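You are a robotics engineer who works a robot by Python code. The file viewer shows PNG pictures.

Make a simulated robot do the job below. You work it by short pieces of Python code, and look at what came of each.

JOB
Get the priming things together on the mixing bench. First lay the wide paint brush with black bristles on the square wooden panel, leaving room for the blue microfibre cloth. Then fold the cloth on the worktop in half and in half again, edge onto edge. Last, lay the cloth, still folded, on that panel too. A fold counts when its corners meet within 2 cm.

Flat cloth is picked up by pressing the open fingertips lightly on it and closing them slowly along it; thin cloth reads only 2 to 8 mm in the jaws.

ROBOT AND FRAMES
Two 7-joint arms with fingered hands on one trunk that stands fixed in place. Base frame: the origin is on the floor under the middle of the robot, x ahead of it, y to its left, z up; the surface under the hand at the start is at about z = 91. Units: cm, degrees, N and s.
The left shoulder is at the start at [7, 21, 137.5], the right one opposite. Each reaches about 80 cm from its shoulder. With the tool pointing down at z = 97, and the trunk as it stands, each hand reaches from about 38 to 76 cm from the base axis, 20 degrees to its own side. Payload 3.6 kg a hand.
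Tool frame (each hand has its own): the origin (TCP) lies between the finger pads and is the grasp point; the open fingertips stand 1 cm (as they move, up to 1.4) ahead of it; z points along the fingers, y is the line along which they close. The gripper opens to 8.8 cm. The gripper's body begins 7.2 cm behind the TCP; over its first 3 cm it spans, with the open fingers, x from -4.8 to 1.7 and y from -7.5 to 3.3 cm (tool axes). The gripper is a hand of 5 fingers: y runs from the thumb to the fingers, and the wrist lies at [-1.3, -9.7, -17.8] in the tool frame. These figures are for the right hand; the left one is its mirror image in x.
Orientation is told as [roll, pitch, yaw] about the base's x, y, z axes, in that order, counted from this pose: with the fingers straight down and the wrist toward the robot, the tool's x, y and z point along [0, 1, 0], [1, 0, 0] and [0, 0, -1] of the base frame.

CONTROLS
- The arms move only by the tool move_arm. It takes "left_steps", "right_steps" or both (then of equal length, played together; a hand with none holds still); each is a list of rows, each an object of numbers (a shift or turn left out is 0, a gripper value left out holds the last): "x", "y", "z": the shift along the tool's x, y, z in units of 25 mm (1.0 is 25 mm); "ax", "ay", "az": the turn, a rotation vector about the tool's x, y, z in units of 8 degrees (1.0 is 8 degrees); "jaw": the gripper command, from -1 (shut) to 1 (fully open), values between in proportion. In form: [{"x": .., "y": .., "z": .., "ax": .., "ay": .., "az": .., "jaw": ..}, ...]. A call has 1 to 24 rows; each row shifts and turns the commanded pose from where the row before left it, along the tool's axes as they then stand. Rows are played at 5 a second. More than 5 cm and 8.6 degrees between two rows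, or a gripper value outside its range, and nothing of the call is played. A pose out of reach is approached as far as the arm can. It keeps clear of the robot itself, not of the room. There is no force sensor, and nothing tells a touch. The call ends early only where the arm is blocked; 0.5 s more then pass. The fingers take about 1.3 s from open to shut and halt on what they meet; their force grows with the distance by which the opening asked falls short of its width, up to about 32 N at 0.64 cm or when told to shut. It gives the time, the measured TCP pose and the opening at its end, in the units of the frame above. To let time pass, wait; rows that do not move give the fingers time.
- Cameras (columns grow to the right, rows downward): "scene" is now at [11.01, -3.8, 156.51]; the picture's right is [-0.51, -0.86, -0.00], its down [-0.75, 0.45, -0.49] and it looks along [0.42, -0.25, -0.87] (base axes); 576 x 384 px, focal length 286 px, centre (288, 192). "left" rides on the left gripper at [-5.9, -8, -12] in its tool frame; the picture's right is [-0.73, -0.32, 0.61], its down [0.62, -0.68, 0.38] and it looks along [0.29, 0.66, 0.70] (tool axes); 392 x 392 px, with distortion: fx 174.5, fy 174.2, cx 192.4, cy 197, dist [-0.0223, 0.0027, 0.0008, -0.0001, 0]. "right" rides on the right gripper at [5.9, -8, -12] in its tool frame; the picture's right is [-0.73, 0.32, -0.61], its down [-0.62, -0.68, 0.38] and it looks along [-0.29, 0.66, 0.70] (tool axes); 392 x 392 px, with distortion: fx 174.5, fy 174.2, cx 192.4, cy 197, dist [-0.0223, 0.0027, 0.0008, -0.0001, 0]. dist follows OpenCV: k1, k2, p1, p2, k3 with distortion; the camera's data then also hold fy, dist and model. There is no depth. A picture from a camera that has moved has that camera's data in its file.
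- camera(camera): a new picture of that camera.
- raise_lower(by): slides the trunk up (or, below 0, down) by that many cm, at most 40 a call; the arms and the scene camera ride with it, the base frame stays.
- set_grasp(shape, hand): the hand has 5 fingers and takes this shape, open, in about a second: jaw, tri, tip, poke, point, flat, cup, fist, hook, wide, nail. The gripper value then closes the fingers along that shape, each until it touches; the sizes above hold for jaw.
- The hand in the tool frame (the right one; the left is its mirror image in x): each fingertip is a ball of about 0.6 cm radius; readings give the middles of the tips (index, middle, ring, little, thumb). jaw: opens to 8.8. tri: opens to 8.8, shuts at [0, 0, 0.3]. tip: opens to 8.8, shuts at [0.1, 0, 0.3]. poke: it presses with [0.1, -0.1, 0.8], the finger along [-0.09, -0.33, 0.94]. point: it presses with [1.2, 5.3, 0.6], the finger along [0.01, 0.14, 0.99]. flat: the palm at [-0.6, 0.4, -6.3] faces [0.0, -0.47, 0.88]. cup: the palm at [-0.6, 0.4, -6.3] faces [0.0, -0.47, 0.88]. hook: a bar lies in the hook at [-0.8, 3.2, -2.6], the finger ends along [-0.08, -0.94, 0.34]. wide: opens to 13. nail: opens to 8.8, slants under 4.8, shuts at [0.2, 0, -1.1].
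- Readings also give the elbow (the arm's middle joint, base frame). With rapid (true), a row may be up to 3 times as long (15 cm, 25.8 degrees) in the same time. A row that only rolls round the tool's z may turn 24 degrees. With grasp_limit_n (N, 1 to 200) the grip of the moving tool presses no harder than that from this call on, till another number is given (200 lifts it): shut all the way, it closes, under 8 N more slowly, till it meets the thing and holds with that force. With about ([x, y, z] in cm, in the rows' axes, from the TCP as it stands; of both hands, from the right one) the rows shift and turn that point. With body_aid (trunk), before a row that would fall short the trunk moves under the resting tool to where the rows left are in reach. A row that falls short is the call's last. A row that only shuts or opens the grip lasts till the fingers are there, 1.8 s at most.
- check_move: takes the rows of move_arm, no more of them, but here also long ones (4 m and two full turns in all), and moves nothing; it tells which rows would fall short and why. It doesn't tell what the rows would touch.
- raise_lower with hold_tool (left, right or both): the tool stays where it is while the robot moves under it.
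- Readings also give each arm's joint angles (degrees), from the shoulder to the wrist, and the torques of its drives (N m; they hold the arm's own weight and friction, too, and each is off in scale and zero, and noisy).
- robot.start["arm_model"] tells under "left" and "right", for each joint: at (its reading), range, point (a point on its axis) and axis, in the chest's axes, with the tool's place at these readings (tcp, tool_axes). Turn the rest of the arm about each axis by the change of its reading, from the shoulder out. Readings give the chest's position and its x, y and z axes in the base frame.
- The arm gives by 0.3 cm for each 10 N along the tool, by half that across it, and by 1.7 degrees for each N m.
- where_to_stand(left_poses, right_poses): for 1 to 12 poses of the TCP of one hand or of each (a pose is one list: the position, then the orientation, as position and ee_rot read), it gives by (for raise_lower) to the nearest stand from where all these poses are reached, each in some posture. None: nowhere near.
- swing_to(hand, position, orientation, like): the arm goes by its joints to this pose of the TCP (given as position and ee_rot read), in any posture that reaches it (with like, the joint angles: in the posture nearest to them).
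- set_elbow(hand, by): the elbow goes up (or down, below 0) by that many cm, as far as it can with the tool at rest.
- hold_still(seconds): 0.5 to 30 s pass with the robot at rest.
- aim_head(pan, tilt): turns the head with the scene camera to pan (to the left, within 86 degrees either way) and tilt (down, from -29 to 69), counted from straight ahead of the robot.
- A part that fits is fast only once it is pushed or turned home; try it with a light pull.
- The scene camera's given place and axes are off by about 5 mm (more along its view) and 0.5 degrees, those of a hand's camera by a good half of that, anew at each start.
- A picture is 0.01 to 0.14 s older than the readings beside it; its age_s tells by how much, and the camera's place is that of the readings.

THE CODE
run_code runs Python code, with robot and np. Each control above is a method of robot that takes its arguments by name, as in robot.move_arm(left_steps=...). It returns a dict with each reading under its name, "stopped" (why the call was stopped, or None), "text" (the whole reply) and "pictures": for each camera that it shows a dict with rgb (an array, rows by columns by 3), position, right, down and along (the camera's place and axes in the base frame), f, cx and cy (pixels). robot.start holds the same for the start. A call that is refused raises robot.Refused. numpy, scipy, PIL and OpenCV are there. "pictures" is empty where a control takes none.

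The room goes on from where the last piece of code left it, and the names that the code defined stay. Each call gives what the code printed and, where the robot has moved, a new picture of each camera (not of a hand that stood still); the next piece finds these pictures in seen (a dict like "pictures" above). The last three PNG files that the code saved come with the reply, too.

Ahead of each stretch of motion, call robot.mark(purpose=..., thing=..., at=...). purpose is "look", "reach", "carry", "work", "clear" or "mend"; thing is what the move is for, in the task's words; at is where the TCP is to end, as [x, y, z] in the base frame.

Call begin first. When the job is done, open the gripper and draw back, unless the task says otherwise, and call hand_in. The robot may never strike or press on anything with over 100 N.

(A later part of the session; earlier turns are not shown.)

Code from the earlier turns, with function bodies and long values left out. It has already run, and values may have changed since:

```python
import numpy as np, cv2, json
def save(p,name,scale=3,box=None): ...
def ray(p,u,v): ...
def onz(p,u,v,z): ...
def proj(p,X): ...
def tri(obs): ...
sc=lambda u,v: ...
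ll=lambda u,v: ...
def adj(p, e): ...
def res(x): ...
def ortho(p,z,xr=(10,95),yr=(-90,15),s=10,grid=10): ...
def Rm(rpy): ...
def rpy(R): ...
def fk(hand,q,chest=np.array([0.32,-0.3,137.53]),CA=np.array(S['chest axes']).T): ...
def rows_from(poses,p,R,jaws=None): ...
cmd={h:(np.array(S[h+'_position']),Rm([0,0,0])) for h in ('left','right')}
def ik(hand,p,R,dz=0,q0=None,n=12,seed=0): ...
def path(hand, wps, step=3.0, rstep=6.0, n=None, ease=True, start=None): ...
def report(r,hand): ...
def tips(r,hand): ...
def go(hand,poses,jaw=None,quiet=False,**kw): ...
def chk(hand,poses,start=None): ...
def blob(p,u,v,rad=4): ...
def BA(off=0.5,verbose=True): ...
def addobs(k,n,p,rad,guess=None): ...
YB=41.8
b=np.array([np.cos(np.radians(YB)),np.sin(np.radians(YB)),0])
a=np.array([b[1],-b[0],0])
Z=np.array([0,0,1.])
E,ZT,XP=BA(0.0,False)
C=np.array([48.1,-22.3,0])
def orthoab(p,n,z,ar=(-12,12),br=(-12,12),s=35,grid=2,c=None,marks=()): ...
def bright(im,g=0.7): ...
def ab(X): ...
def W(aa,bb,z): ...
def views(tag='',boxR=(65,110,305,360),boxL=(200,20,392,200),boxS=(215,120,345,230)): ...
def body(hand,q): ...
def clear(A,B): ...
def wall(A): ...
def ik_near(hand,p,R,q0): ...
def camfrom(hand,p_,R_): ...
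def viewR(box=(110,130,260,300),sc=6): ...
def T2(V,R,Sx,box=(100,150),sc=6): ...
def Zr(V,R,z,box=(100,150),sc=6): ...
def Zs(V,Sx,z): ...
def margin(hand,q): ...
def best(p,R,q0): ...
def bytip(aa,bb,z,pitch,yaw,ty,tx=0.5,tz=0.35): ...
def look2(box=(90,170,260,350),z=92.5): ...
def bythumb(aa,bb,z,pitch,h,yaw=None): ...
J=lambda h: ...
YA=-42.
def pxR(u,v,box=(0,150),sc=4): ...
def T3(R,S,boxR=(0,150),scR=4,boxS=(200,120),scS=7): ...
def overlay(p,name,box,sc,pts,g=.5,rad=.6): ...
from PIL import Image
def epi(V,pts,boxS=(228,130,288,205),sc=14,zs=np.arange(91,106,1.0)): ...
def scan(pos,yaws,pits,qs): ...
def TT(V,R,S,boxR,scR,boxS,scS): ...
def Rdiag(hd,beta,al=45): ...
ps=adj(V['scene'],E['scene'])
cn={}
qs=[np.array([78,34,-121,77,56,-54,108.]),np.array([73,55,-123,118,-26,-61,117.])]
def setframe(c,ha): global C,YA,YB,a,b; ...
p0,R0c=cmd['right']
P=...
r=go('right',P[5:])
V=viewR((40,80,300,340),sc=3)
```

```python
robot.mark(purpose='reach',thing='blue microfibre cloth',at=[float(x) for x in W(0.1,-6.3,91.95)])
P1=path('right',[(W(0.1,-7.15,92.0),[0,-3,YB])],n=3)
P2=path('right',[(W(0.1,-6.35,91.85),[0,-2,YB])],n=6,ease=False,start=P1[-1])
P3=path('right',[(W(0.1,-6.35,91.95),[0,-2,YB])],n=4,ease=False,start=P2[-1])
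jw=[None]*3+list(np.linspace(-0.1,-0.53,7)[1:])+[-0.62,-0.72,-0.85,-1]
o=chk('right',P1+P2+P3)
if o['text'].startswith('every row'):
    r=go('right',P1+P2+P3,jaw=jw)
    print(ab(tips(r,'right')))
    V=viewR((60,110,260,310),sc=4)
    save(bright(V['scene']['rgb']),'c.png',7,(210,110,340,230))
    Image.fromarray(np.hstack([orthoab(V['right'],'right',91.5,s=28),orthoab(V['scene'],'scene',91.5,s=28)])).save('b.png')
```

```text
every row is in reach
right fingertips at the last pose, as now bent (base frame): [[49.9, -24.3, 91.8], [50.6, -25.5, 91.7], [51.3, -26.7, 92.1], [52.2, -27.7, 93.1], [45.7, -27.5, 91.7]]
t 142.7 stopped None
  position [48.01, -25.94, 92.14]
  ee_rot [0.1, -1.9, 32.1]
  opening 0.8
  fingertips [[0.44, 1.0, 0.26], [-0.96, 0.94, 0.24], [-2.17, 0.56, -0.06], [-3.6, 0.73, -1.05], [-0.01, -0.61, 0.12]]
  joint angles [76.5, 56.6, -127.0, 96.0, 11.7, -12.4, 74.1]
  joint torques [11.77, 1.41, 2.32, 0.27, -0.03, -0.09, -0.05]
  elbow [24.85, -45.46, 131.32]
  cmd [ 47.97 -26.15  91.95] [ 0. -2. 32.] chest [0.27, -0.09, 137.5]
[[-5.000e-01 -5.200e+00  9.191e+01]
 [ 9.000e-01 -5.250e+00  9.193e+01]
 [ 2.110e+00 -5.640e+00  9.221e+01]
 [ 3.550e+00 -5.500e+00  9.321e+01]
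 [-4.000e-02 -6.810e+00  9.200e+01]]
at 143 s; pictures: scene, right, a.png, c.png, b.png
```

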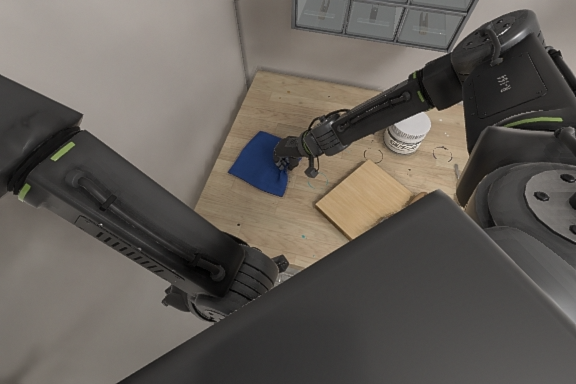

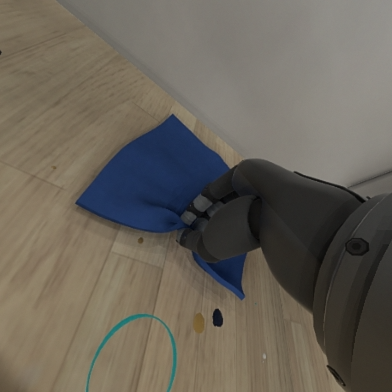

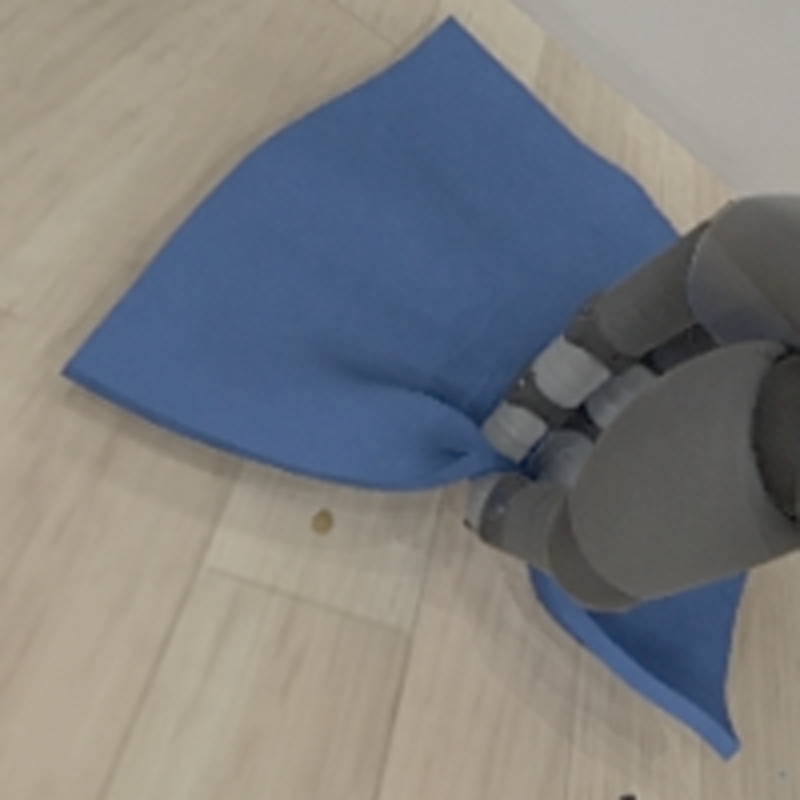

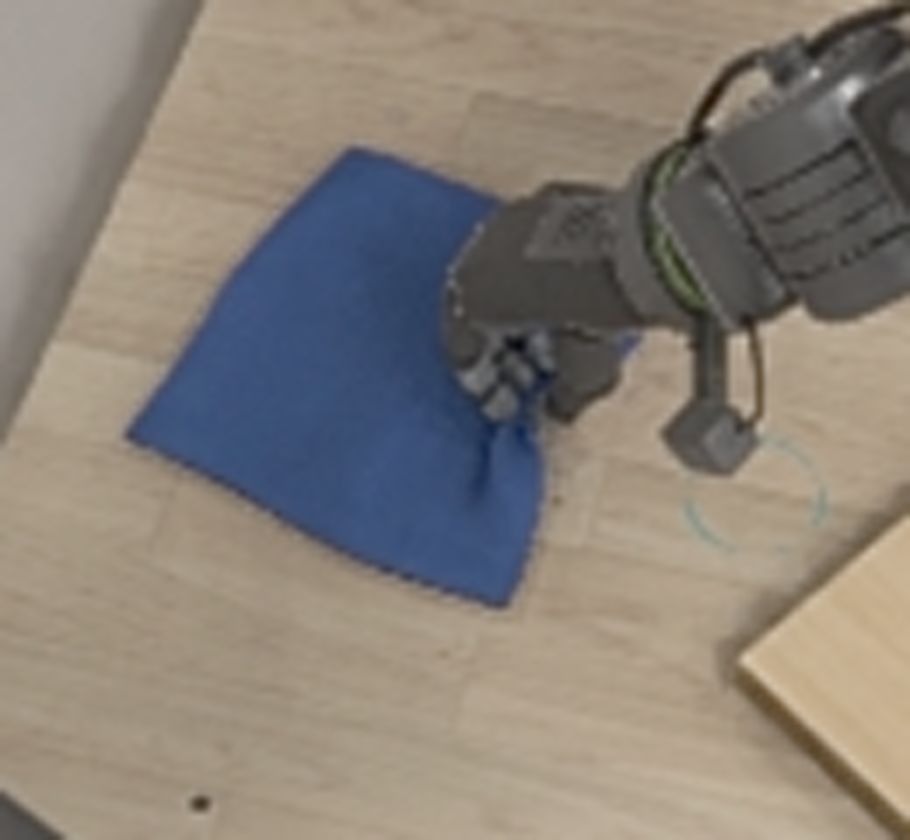

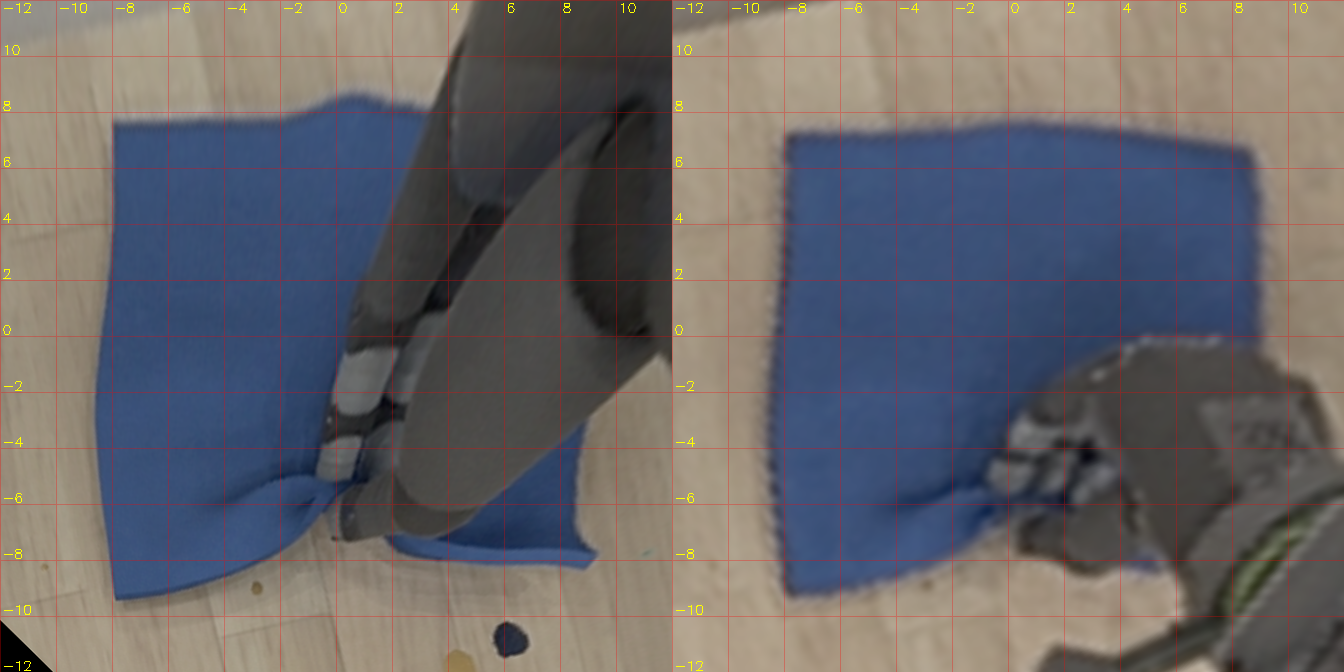

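```python
robot.mark(purpose='work',thing='blue microfibre cloth',at=[float(x) for x in W(0.3,2.0,97.0)])
P=path('right',[(W(0.1,-5.7,94.6),[0,1,YB]),(W(0.1,-4.0,97.0),[0,7,YB+2]),(W(0.2,-1.0,97.8),[0,20,YB+6]),(W(0.3,2.0,97.0),[0,32,YB+12])],step=1.0,rstep=4)
print(len(P));o=chk('right',P)
def show(z=92.0,box=(60,110,260,310),sc=4):
    V=viewR(box,sc=sc)
    save(bright(V['scene']['rgb']),'c.png',9,(212,115,312,205))
    Image.fromarray(np.hstack([orthoab(V['right'],'right',z,s=28),orthoab(V['scene'],'scene',z,s=28)])).save('b.png')
    return V
if o['text'].startswith('every row'):
    r=go('right',P)
    print(ab(tips(r,'right')))
    V=show(91.5,(60,110,300,350),4)
```

```text
16
every row is in reach
right fingertips at the last pose, as now bent (base frame): [[55.3, -21.0, 96.3], [56.3, -22.0, 96.3], [57.1, -23.1, 96.7], [58.4, -23.6, 97.5], [54.7, -22.2, 97.3]]
t 146.6 stopped None
  position [55.18, -21.83, 97.05]
  ee_rot [-0.3, 32.0, 43.9]
  opening 0.5
  fingertips [[0.67, 0.91, 0.3], [-0.94, 0.82, 0.28], [-2.28, 0.45, 0.0], [-3.56, 0.48, -0.95], [0.06, -0.45, 0.06]]
  joint angles [86.0, 27.6, -125.7, 65.7, 104.4, -49.5, -9.6]
  joint torques [19.34, -0.42, 3.53, -1.32, -0.05, 0.06, -0.02]
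  elbow [35.26, -33.08, 133.83]
  cmd [ 55.16 -21.89  97.  ] [-0. 32. 44.] chest [0.48, -0.15, 137.52]
[[-0.52  2.52 96.31]
 [ 1.07  2.79 96.38]
 [ 2.41  2.91 96.82]
 [ 3.55  3.69 97.62]
 [ 0.29  1.64 97.24]]
at 147 s; pictures: scene, right, a.png, c.png, b.png
```

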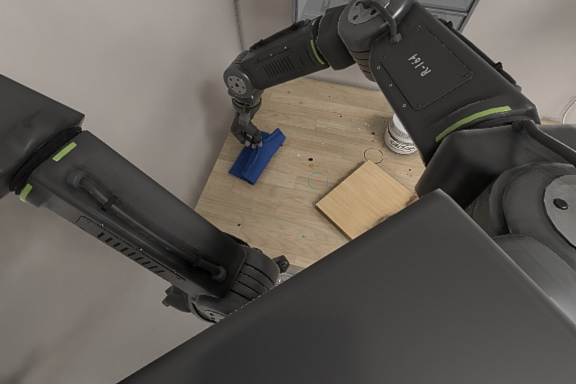

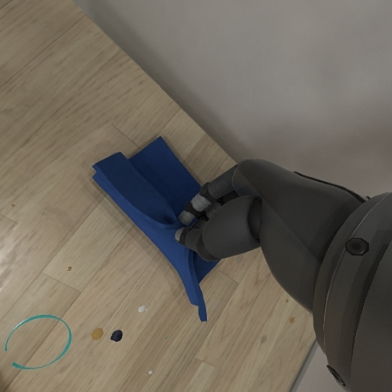

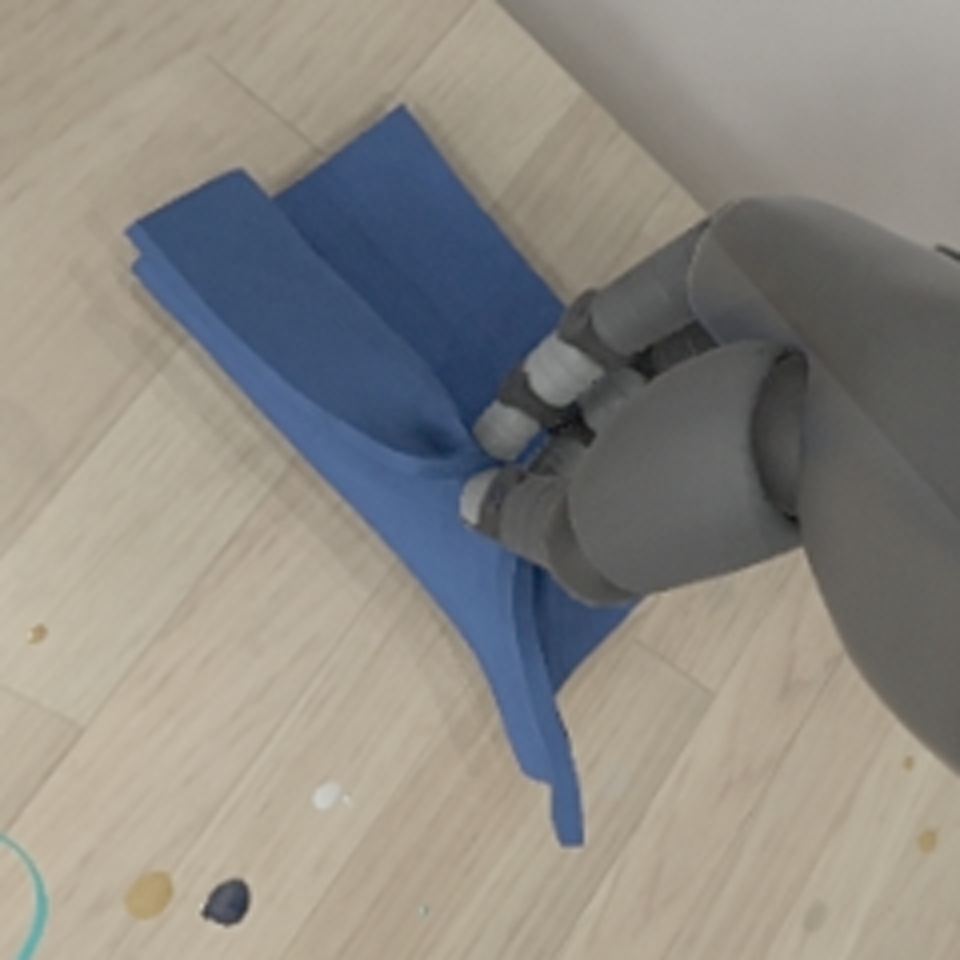

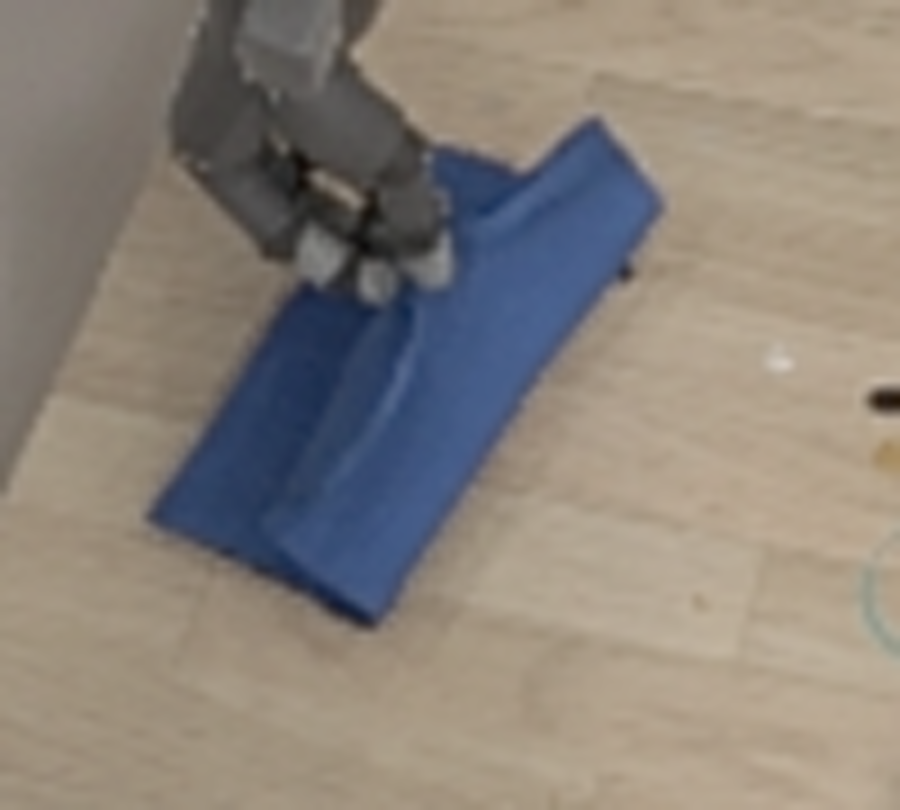

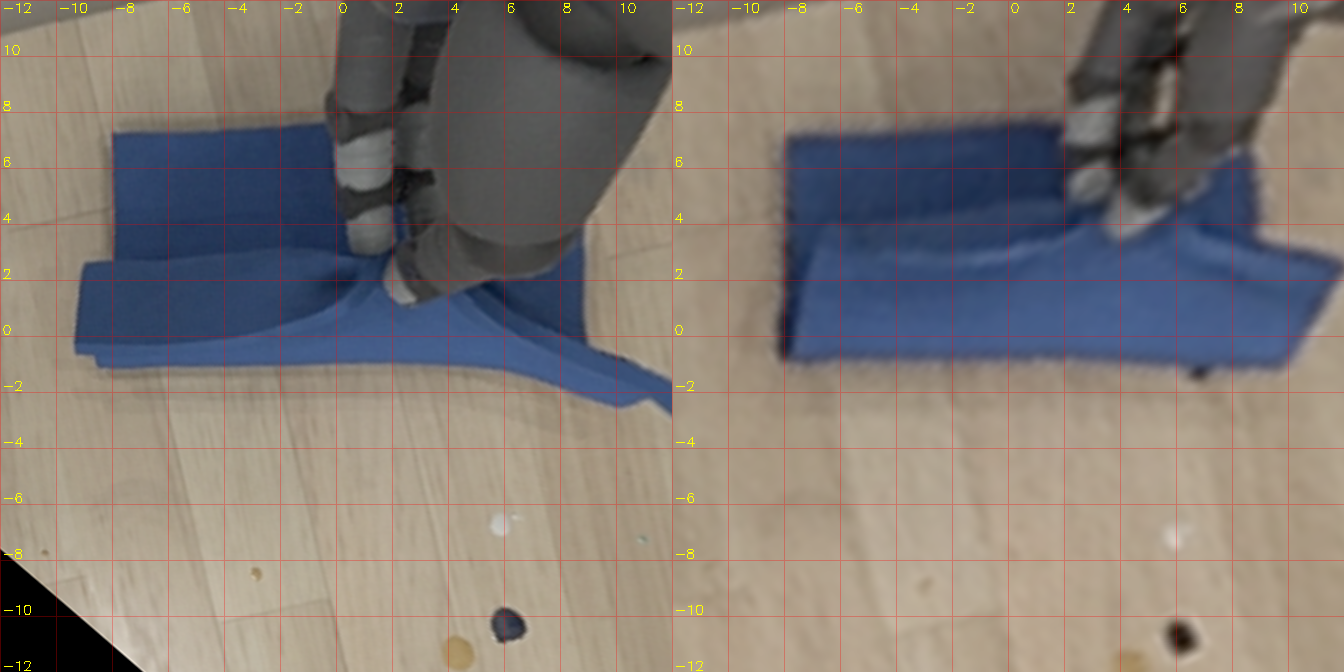

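```python
def Tq(R,S,boxR=(60,110),scR=4,boxS=(212,115),scS=9):
    X,e=TT(V,R,S,boxR,scR,boxS,scS);return ab(X).tolist(),e
print('A',Tq((128,232),(283,548)),Tq((128,232),(300,500)))
print('hemfold L',Tq((245,172),(265,525)))
print('crease L',Tq((135,268),(372,628)))
print('B',Tq((572,846),(597,120)))
print('right kink',Tq((527,775),(663,207)))
print('D',Tq((403,105),(148,517)))
save(bright(V['scene']['rgb'],.5),'c.png',15,(225,122,292,190))
```

```text
A ([-8.78, 0.3, 96.2], 0.7) ([-8.3, 0.12, 97.9], 0.4)
hemfold L ([-8.28, 2.23, 95.0], 0.03)
crease L ([-8.41, -1.0, 92.0], 0.02)
B ([5.12, -1.43, 100.2], 0.04)
right kink ([8.02, -2.07, 94.1], 0.16)
D ([-7.95, 7.09, 91.6], 0.08)
at 147 s; pictures: c.png
```

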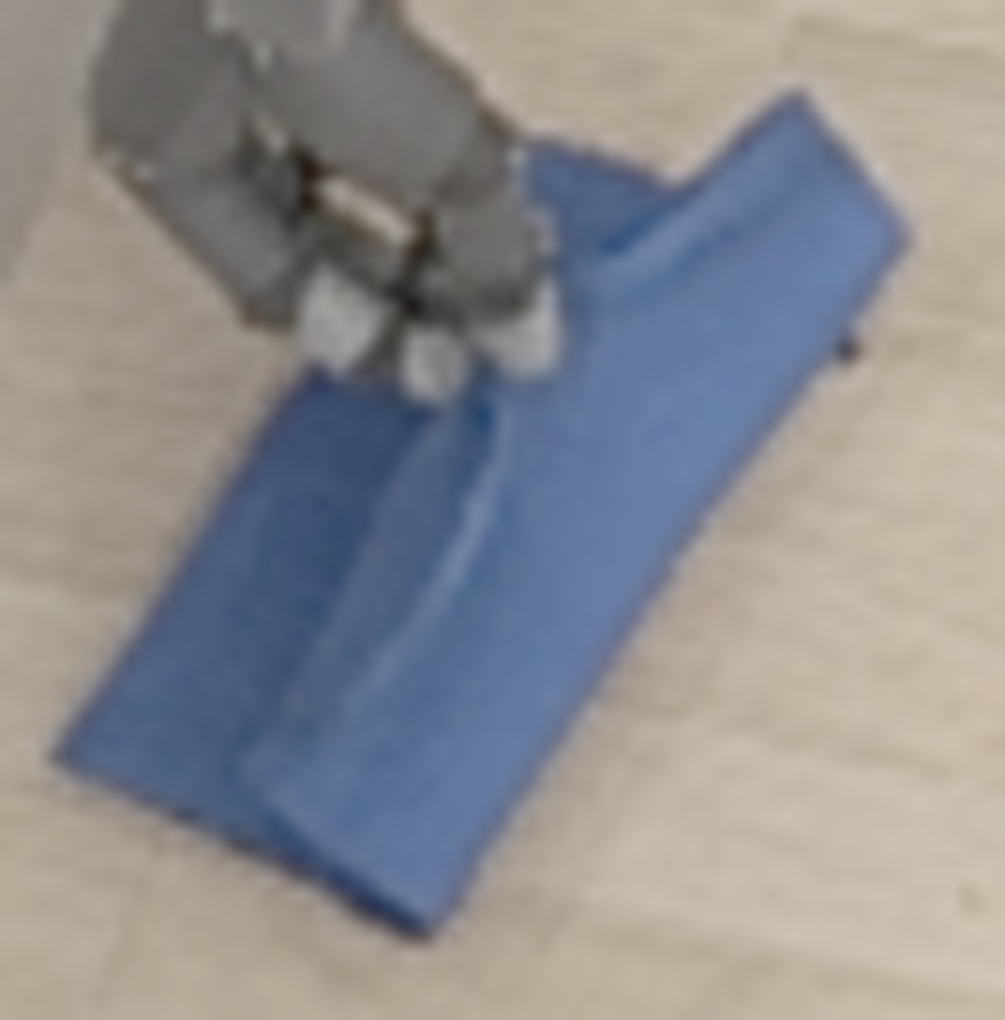

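```python
robot.mark(purpose='work',thing='blue microfibre cloth',at=[float(x) for x in W(1.2,3.8,94.8)])
P=path('right',[(W(0.9,3.4,96.0),[0,39,YB+22]),(W(1.2,3.8,94.8),[0,44,YB+32])],step=0.7,rstep=3.5)
print(len(P));o=chk('right',P)
if o['text'].startswith('every row'):
    r=go('right',P)
    print(ab(tips(r,'right')))
    V=show(91.9,(60,110,300,350),4)
```

```text
9
every row is in reach
right fingertips at the last pose, as now bent (base frame): [[56.8, -21.0, 94.0], [58.2, -21.7, 94.1], [59.3, -22.4, 94.6], [60.8, -22.3, 95.2], [56.8, -22.0, 95.1]]
t 149.9 stopped None
  position [57.15, -21.66, 94.8]
  ee_rot [-0.2, 43.7, 63.9]
  opening 0.49
  fingertips [[0.67, 0.91, 0.3], [-0.94, 0.82, 0.28], [-2.28, 0.45, 0.0], [-3.56, 0.48, -0.95], [0.24, -0.55, 0.15]]
  joint angles [77.5, 13.2, -123.1, 40.9, 105.6, -62.8, -36.2]
  joint torques [20.29, 0.27, 2.6, -1.65, -0.18, -0.02, -0.03]
  elbow [36.52, -25.73, 129.33]
  cmd [ 57.16 -21.7   94.8 ] [-0. 44. 64.] chest [0.5, -0.1, 137.52]
[[ 0.35  3.84 93.95]
 [ 1.74  4.65 94.03]
 [ 2.92  5.3  94.49]
 [ 3.64  6.55 95.16]
 [ 1.22  3.26 95.07]]
at 150 s; pictures: scene, right, a.png, c.png, b.png
```

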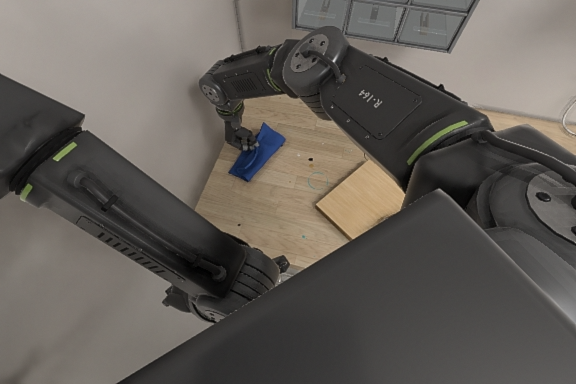

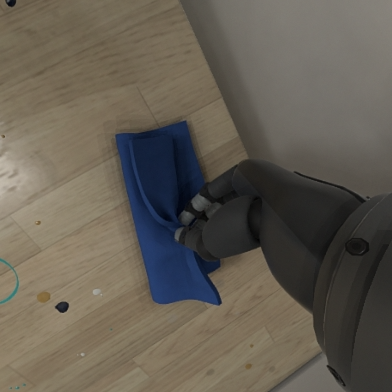

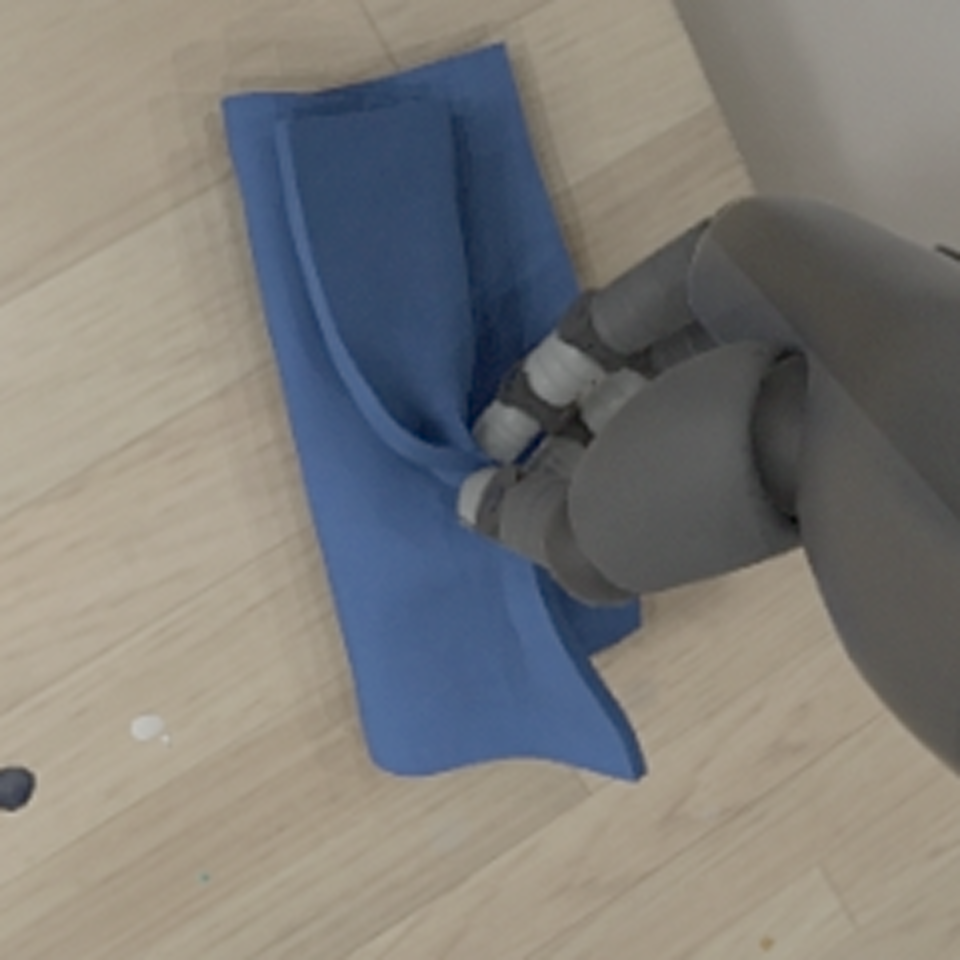

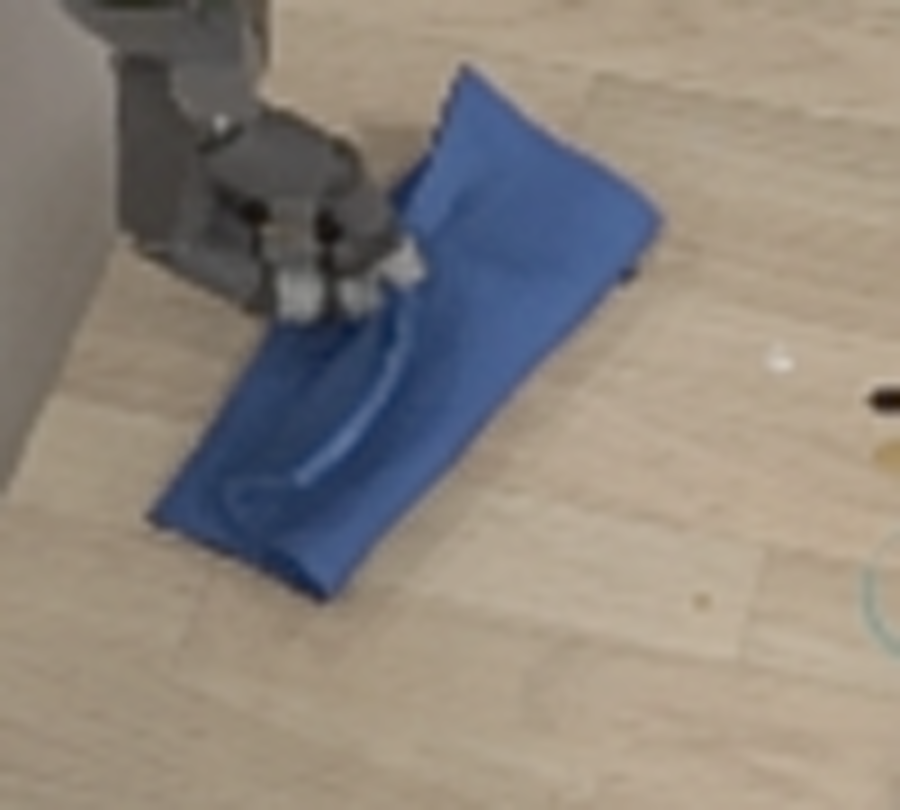

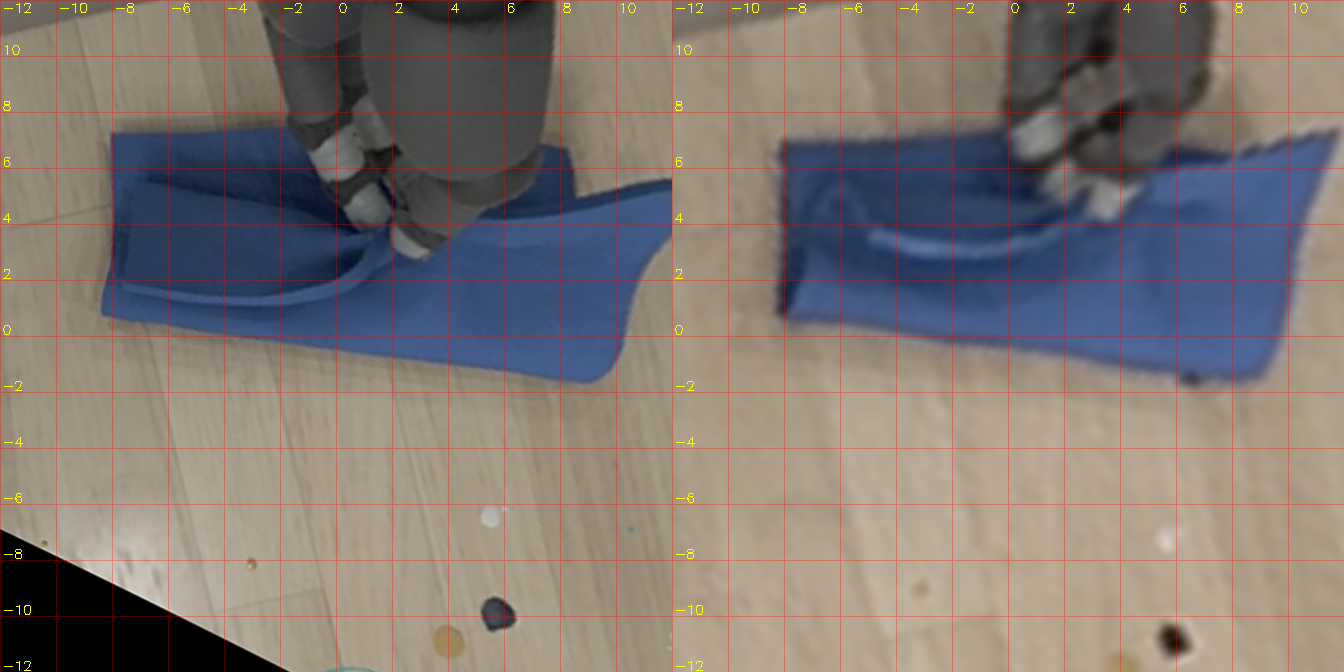

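```python
robot.mark(purpose='work',thing='blue microfibre cloth',at=[float(x) for x in W(0.5,2.55,94.8)])
P=path('right',[(W(0.9,3.1,95.7),[0,44,YB+33]),(W(0.5,2.4,95.6),[0,44,YB+34]),(W(0.5,2.55,94.8),[0,44,YB+34])],step=0.5,rstep=3.5)
print(len(P));o=chk('right',P)
if o['text'].startswith('every row'):
    r=go('right',P)
    print(ab(tips(r,'right')))
    V=show(91.9,(60,110,300,350),4)
```

```text
8
every row is in reach
right fingertips at the last pose, as now bent (base frame): [[55.3, -21.1, 94.0], [56.8, -21.8, 94.1], [57.9, -22.4, 94.6], [59.4, -22.2, 95.2], [55.3, -22.0, 95.1]]
t 152.0 stopped None
  position [55.65, -21.64, 94.95]
  ee_rot [0.1, 44.0, 66.1]
  opening 0.49
  fingertips [[0.67, 0.91, 0.3], [-0.94, 0.82, 0.28], [-2.28, 0.45, 0.0], [-3.56, 0.48, -0.95], [0.24, -0.55, 0.15]]
  joint angles [79.4, 16.6, -124.0, 50.0, 102.8, -61.3, -32.5]
  joint torques [19.52, -0.59, 2.76, -2.0, -0.07, -0.08, -0.03]
  elbow [36.39, -27.57, 130.12]
  cmd [ 55.73 -21.77  94.8 ] [-0. 44. 66.] chest [0.47, -0.08, 137.51]
[[-0.46  2.55 94.1 ]
 [ 0.9   3.41 94.18]
 [ 2.05  4.1  94.63]
 [ 2.73  5.38 95.3 ]
 [ 0.43  2.01 95.22]]
at 152 s; pictures: scene, right, a.png, c.png, b.png
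```

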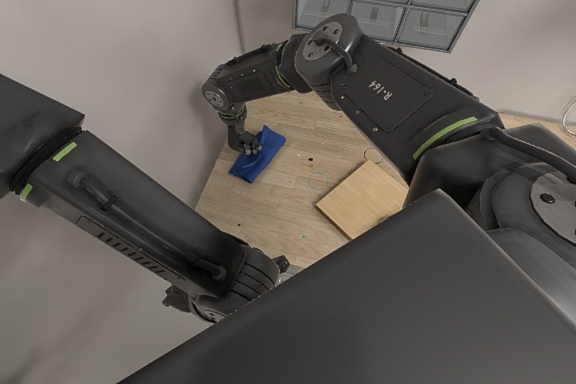

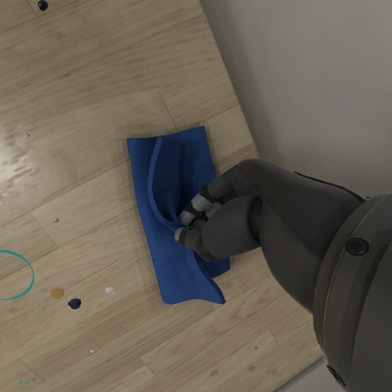

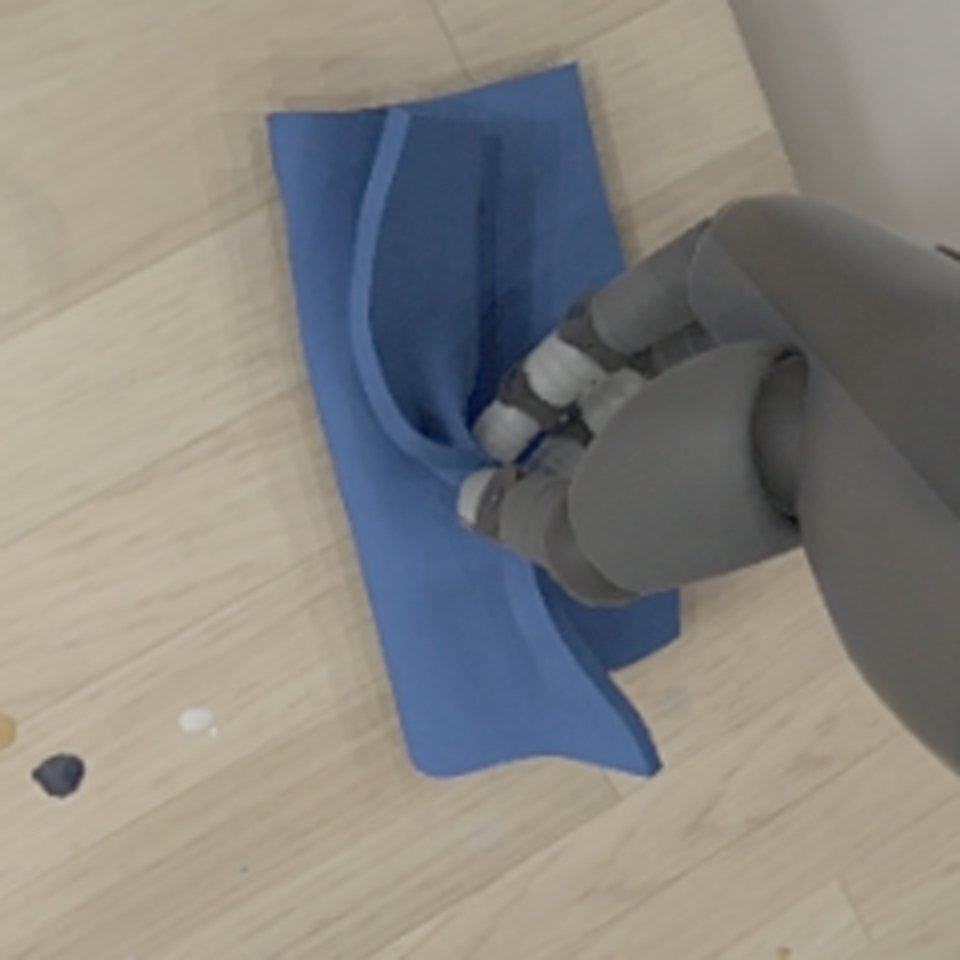

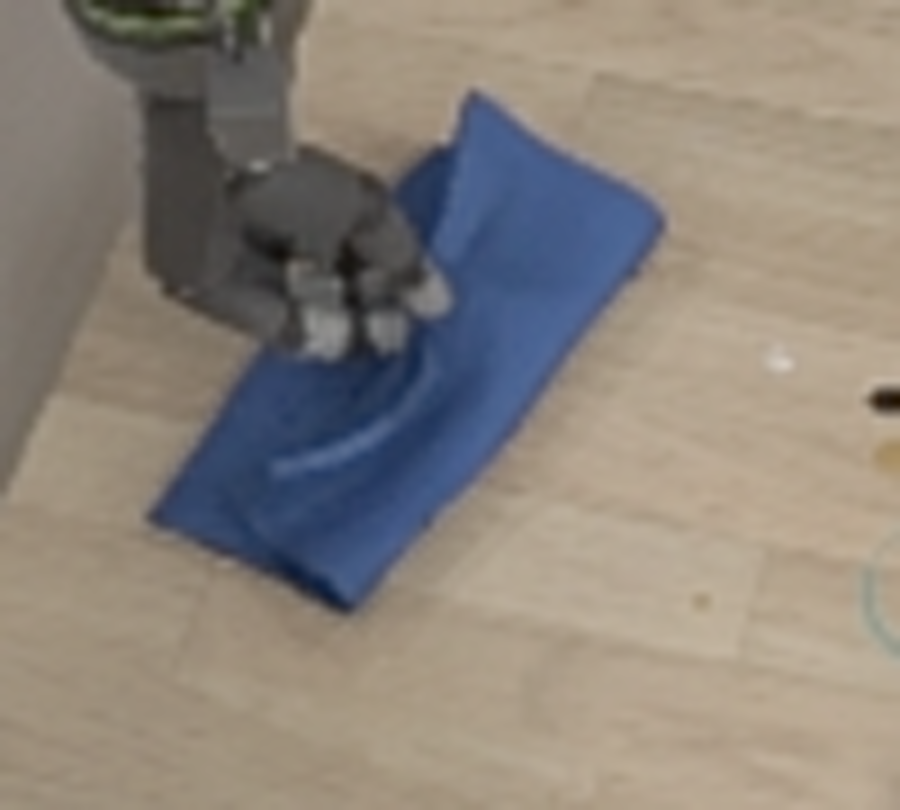

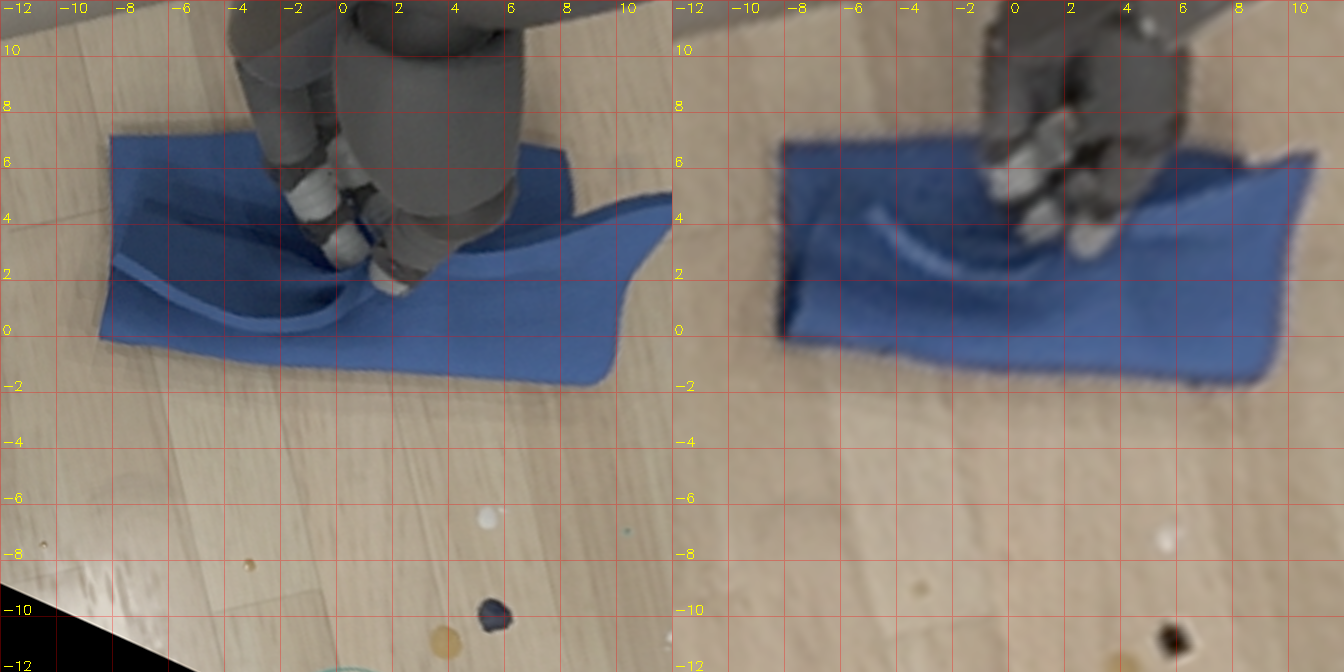

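```python
print('A',Tq((398,108),(272,470)))
print('hemfold L',Tq((487,135),(228,497)))
print('crease L',Tq((269,115),(350,612)))
print('B',Tq((657,772),(472,92)))
print('right mid',Tq((550,757),(575,165)))
print('right crease',Tq((420,772),(666,220)))
print('D',Tq((577,63),(148,517)))
print('C',Tq((680,635),(447,148)))
save(bright(V['scene']['rgb'],.5),'c.png',15,(225,122,292,190))
save(bright(V['right']['rgb'],.5),'a.png',10,(120,115,220,215))
```

```text
A ([-7.37, 2.36, 96.6], 0.09)
hemfold L ([-6.85, 4.51, 93.1], 0.09)
crease L ([-8.32, -0.11, 92.2], 0.13)
B ([7.07, 3.95, 96.9], 0.04)
right mid ([9.43, 1.89, 92.7], 0.28)
right crease ([9.01, -1.62, 92.1], 0.14)
D ([-8.0, 7.01, 91.8], 0.13)
C ([10.46, 7.5, 89.0], 0.01)
at 152 s; pictures: c.png, a.png
```

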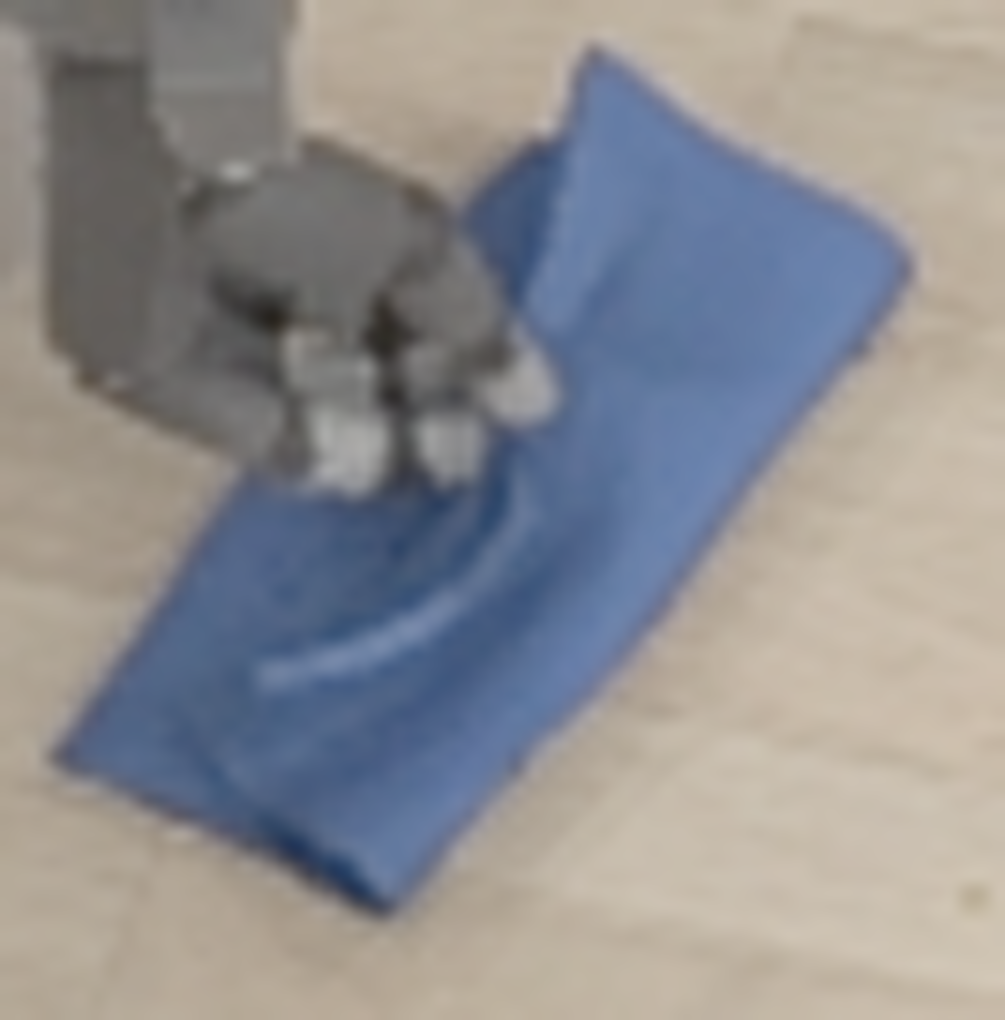

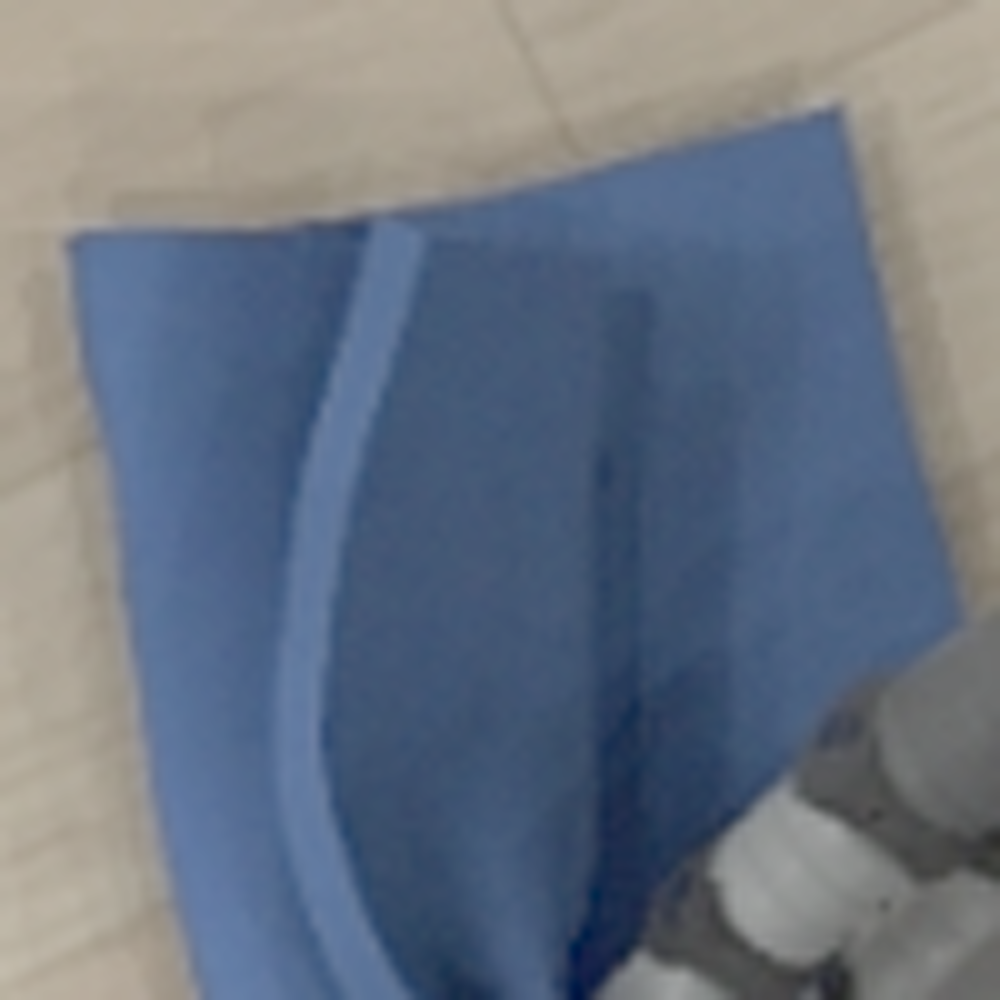

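```python
robot.mark(purpose='work',thing='blue microfibre cloth',at=[float(x) for x in W(-0.1,2.1,94.8)])
P=path('right',[(W(0.25,2.25,95.7),[0,44,YB+35]),(W(-0.1,1.95,95.6),[0,44,YB+36]),(W(-0.1,2.1,94.8),[0,44,YB+36])],step=0.5,rstep=3.5)
print(len(P));o=chk('right',P)
if o['text'].startswith('every row'):
    r=go('right',P)
    print(ab(tips(r,'right')))
    V=show(91.9,(60,110,300,350),4)
```

```text
6
every row is in reach
right fingertips at the last pose, as now bent (base frame): [[54.6, -20.8, 94.0], [56.1, -21.5, 94.1], [57.2, -22.0, 94.6], [58.7, -21.8, 95.2], [54.7, -21.7, 95.1]]
t 153.8 stopped None
  position [55.07, -21.44, 95.02]
  ee_rot [-0.3, 44.0, 67.9]
  opening 0.49
  fingertips [[0.67, 0.91, 0.3], [-0.94, 0.82, 0.28], [-2.28, 0.45, 0.0], [-3.56, 0.48, -0.95], [0.24, -0.55, 0.15]]
  joint angles [80.3, 17.9, -124.3, 54.4, 100.7, -60.3, -31.2]
  joint torques [19.56, -0.36, 3.32, -2.24, 0.08, -0.15, -0.1]
  elbow [36.33, -28.09, 130.98]
  cmd [ 55.03 -21.5   94.8 ] [ 0. 44. 68.] chest [0.45, -0.1, 137.51]
[[-9.300e-01  2.140e+00  9.417e+01]
 [ 4.000e-01  3.040e+00  9.425e+01]
 [ 1.520e+00  3.770e+00  9.472e+01]
 [ 2.150e+00  5.080e+00  9.538e+01]
 [-3.000e-02  1.620e+00  9.529e+01]]
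at 154 s; pictures: scene, right, a.png, c.png, b.png
```

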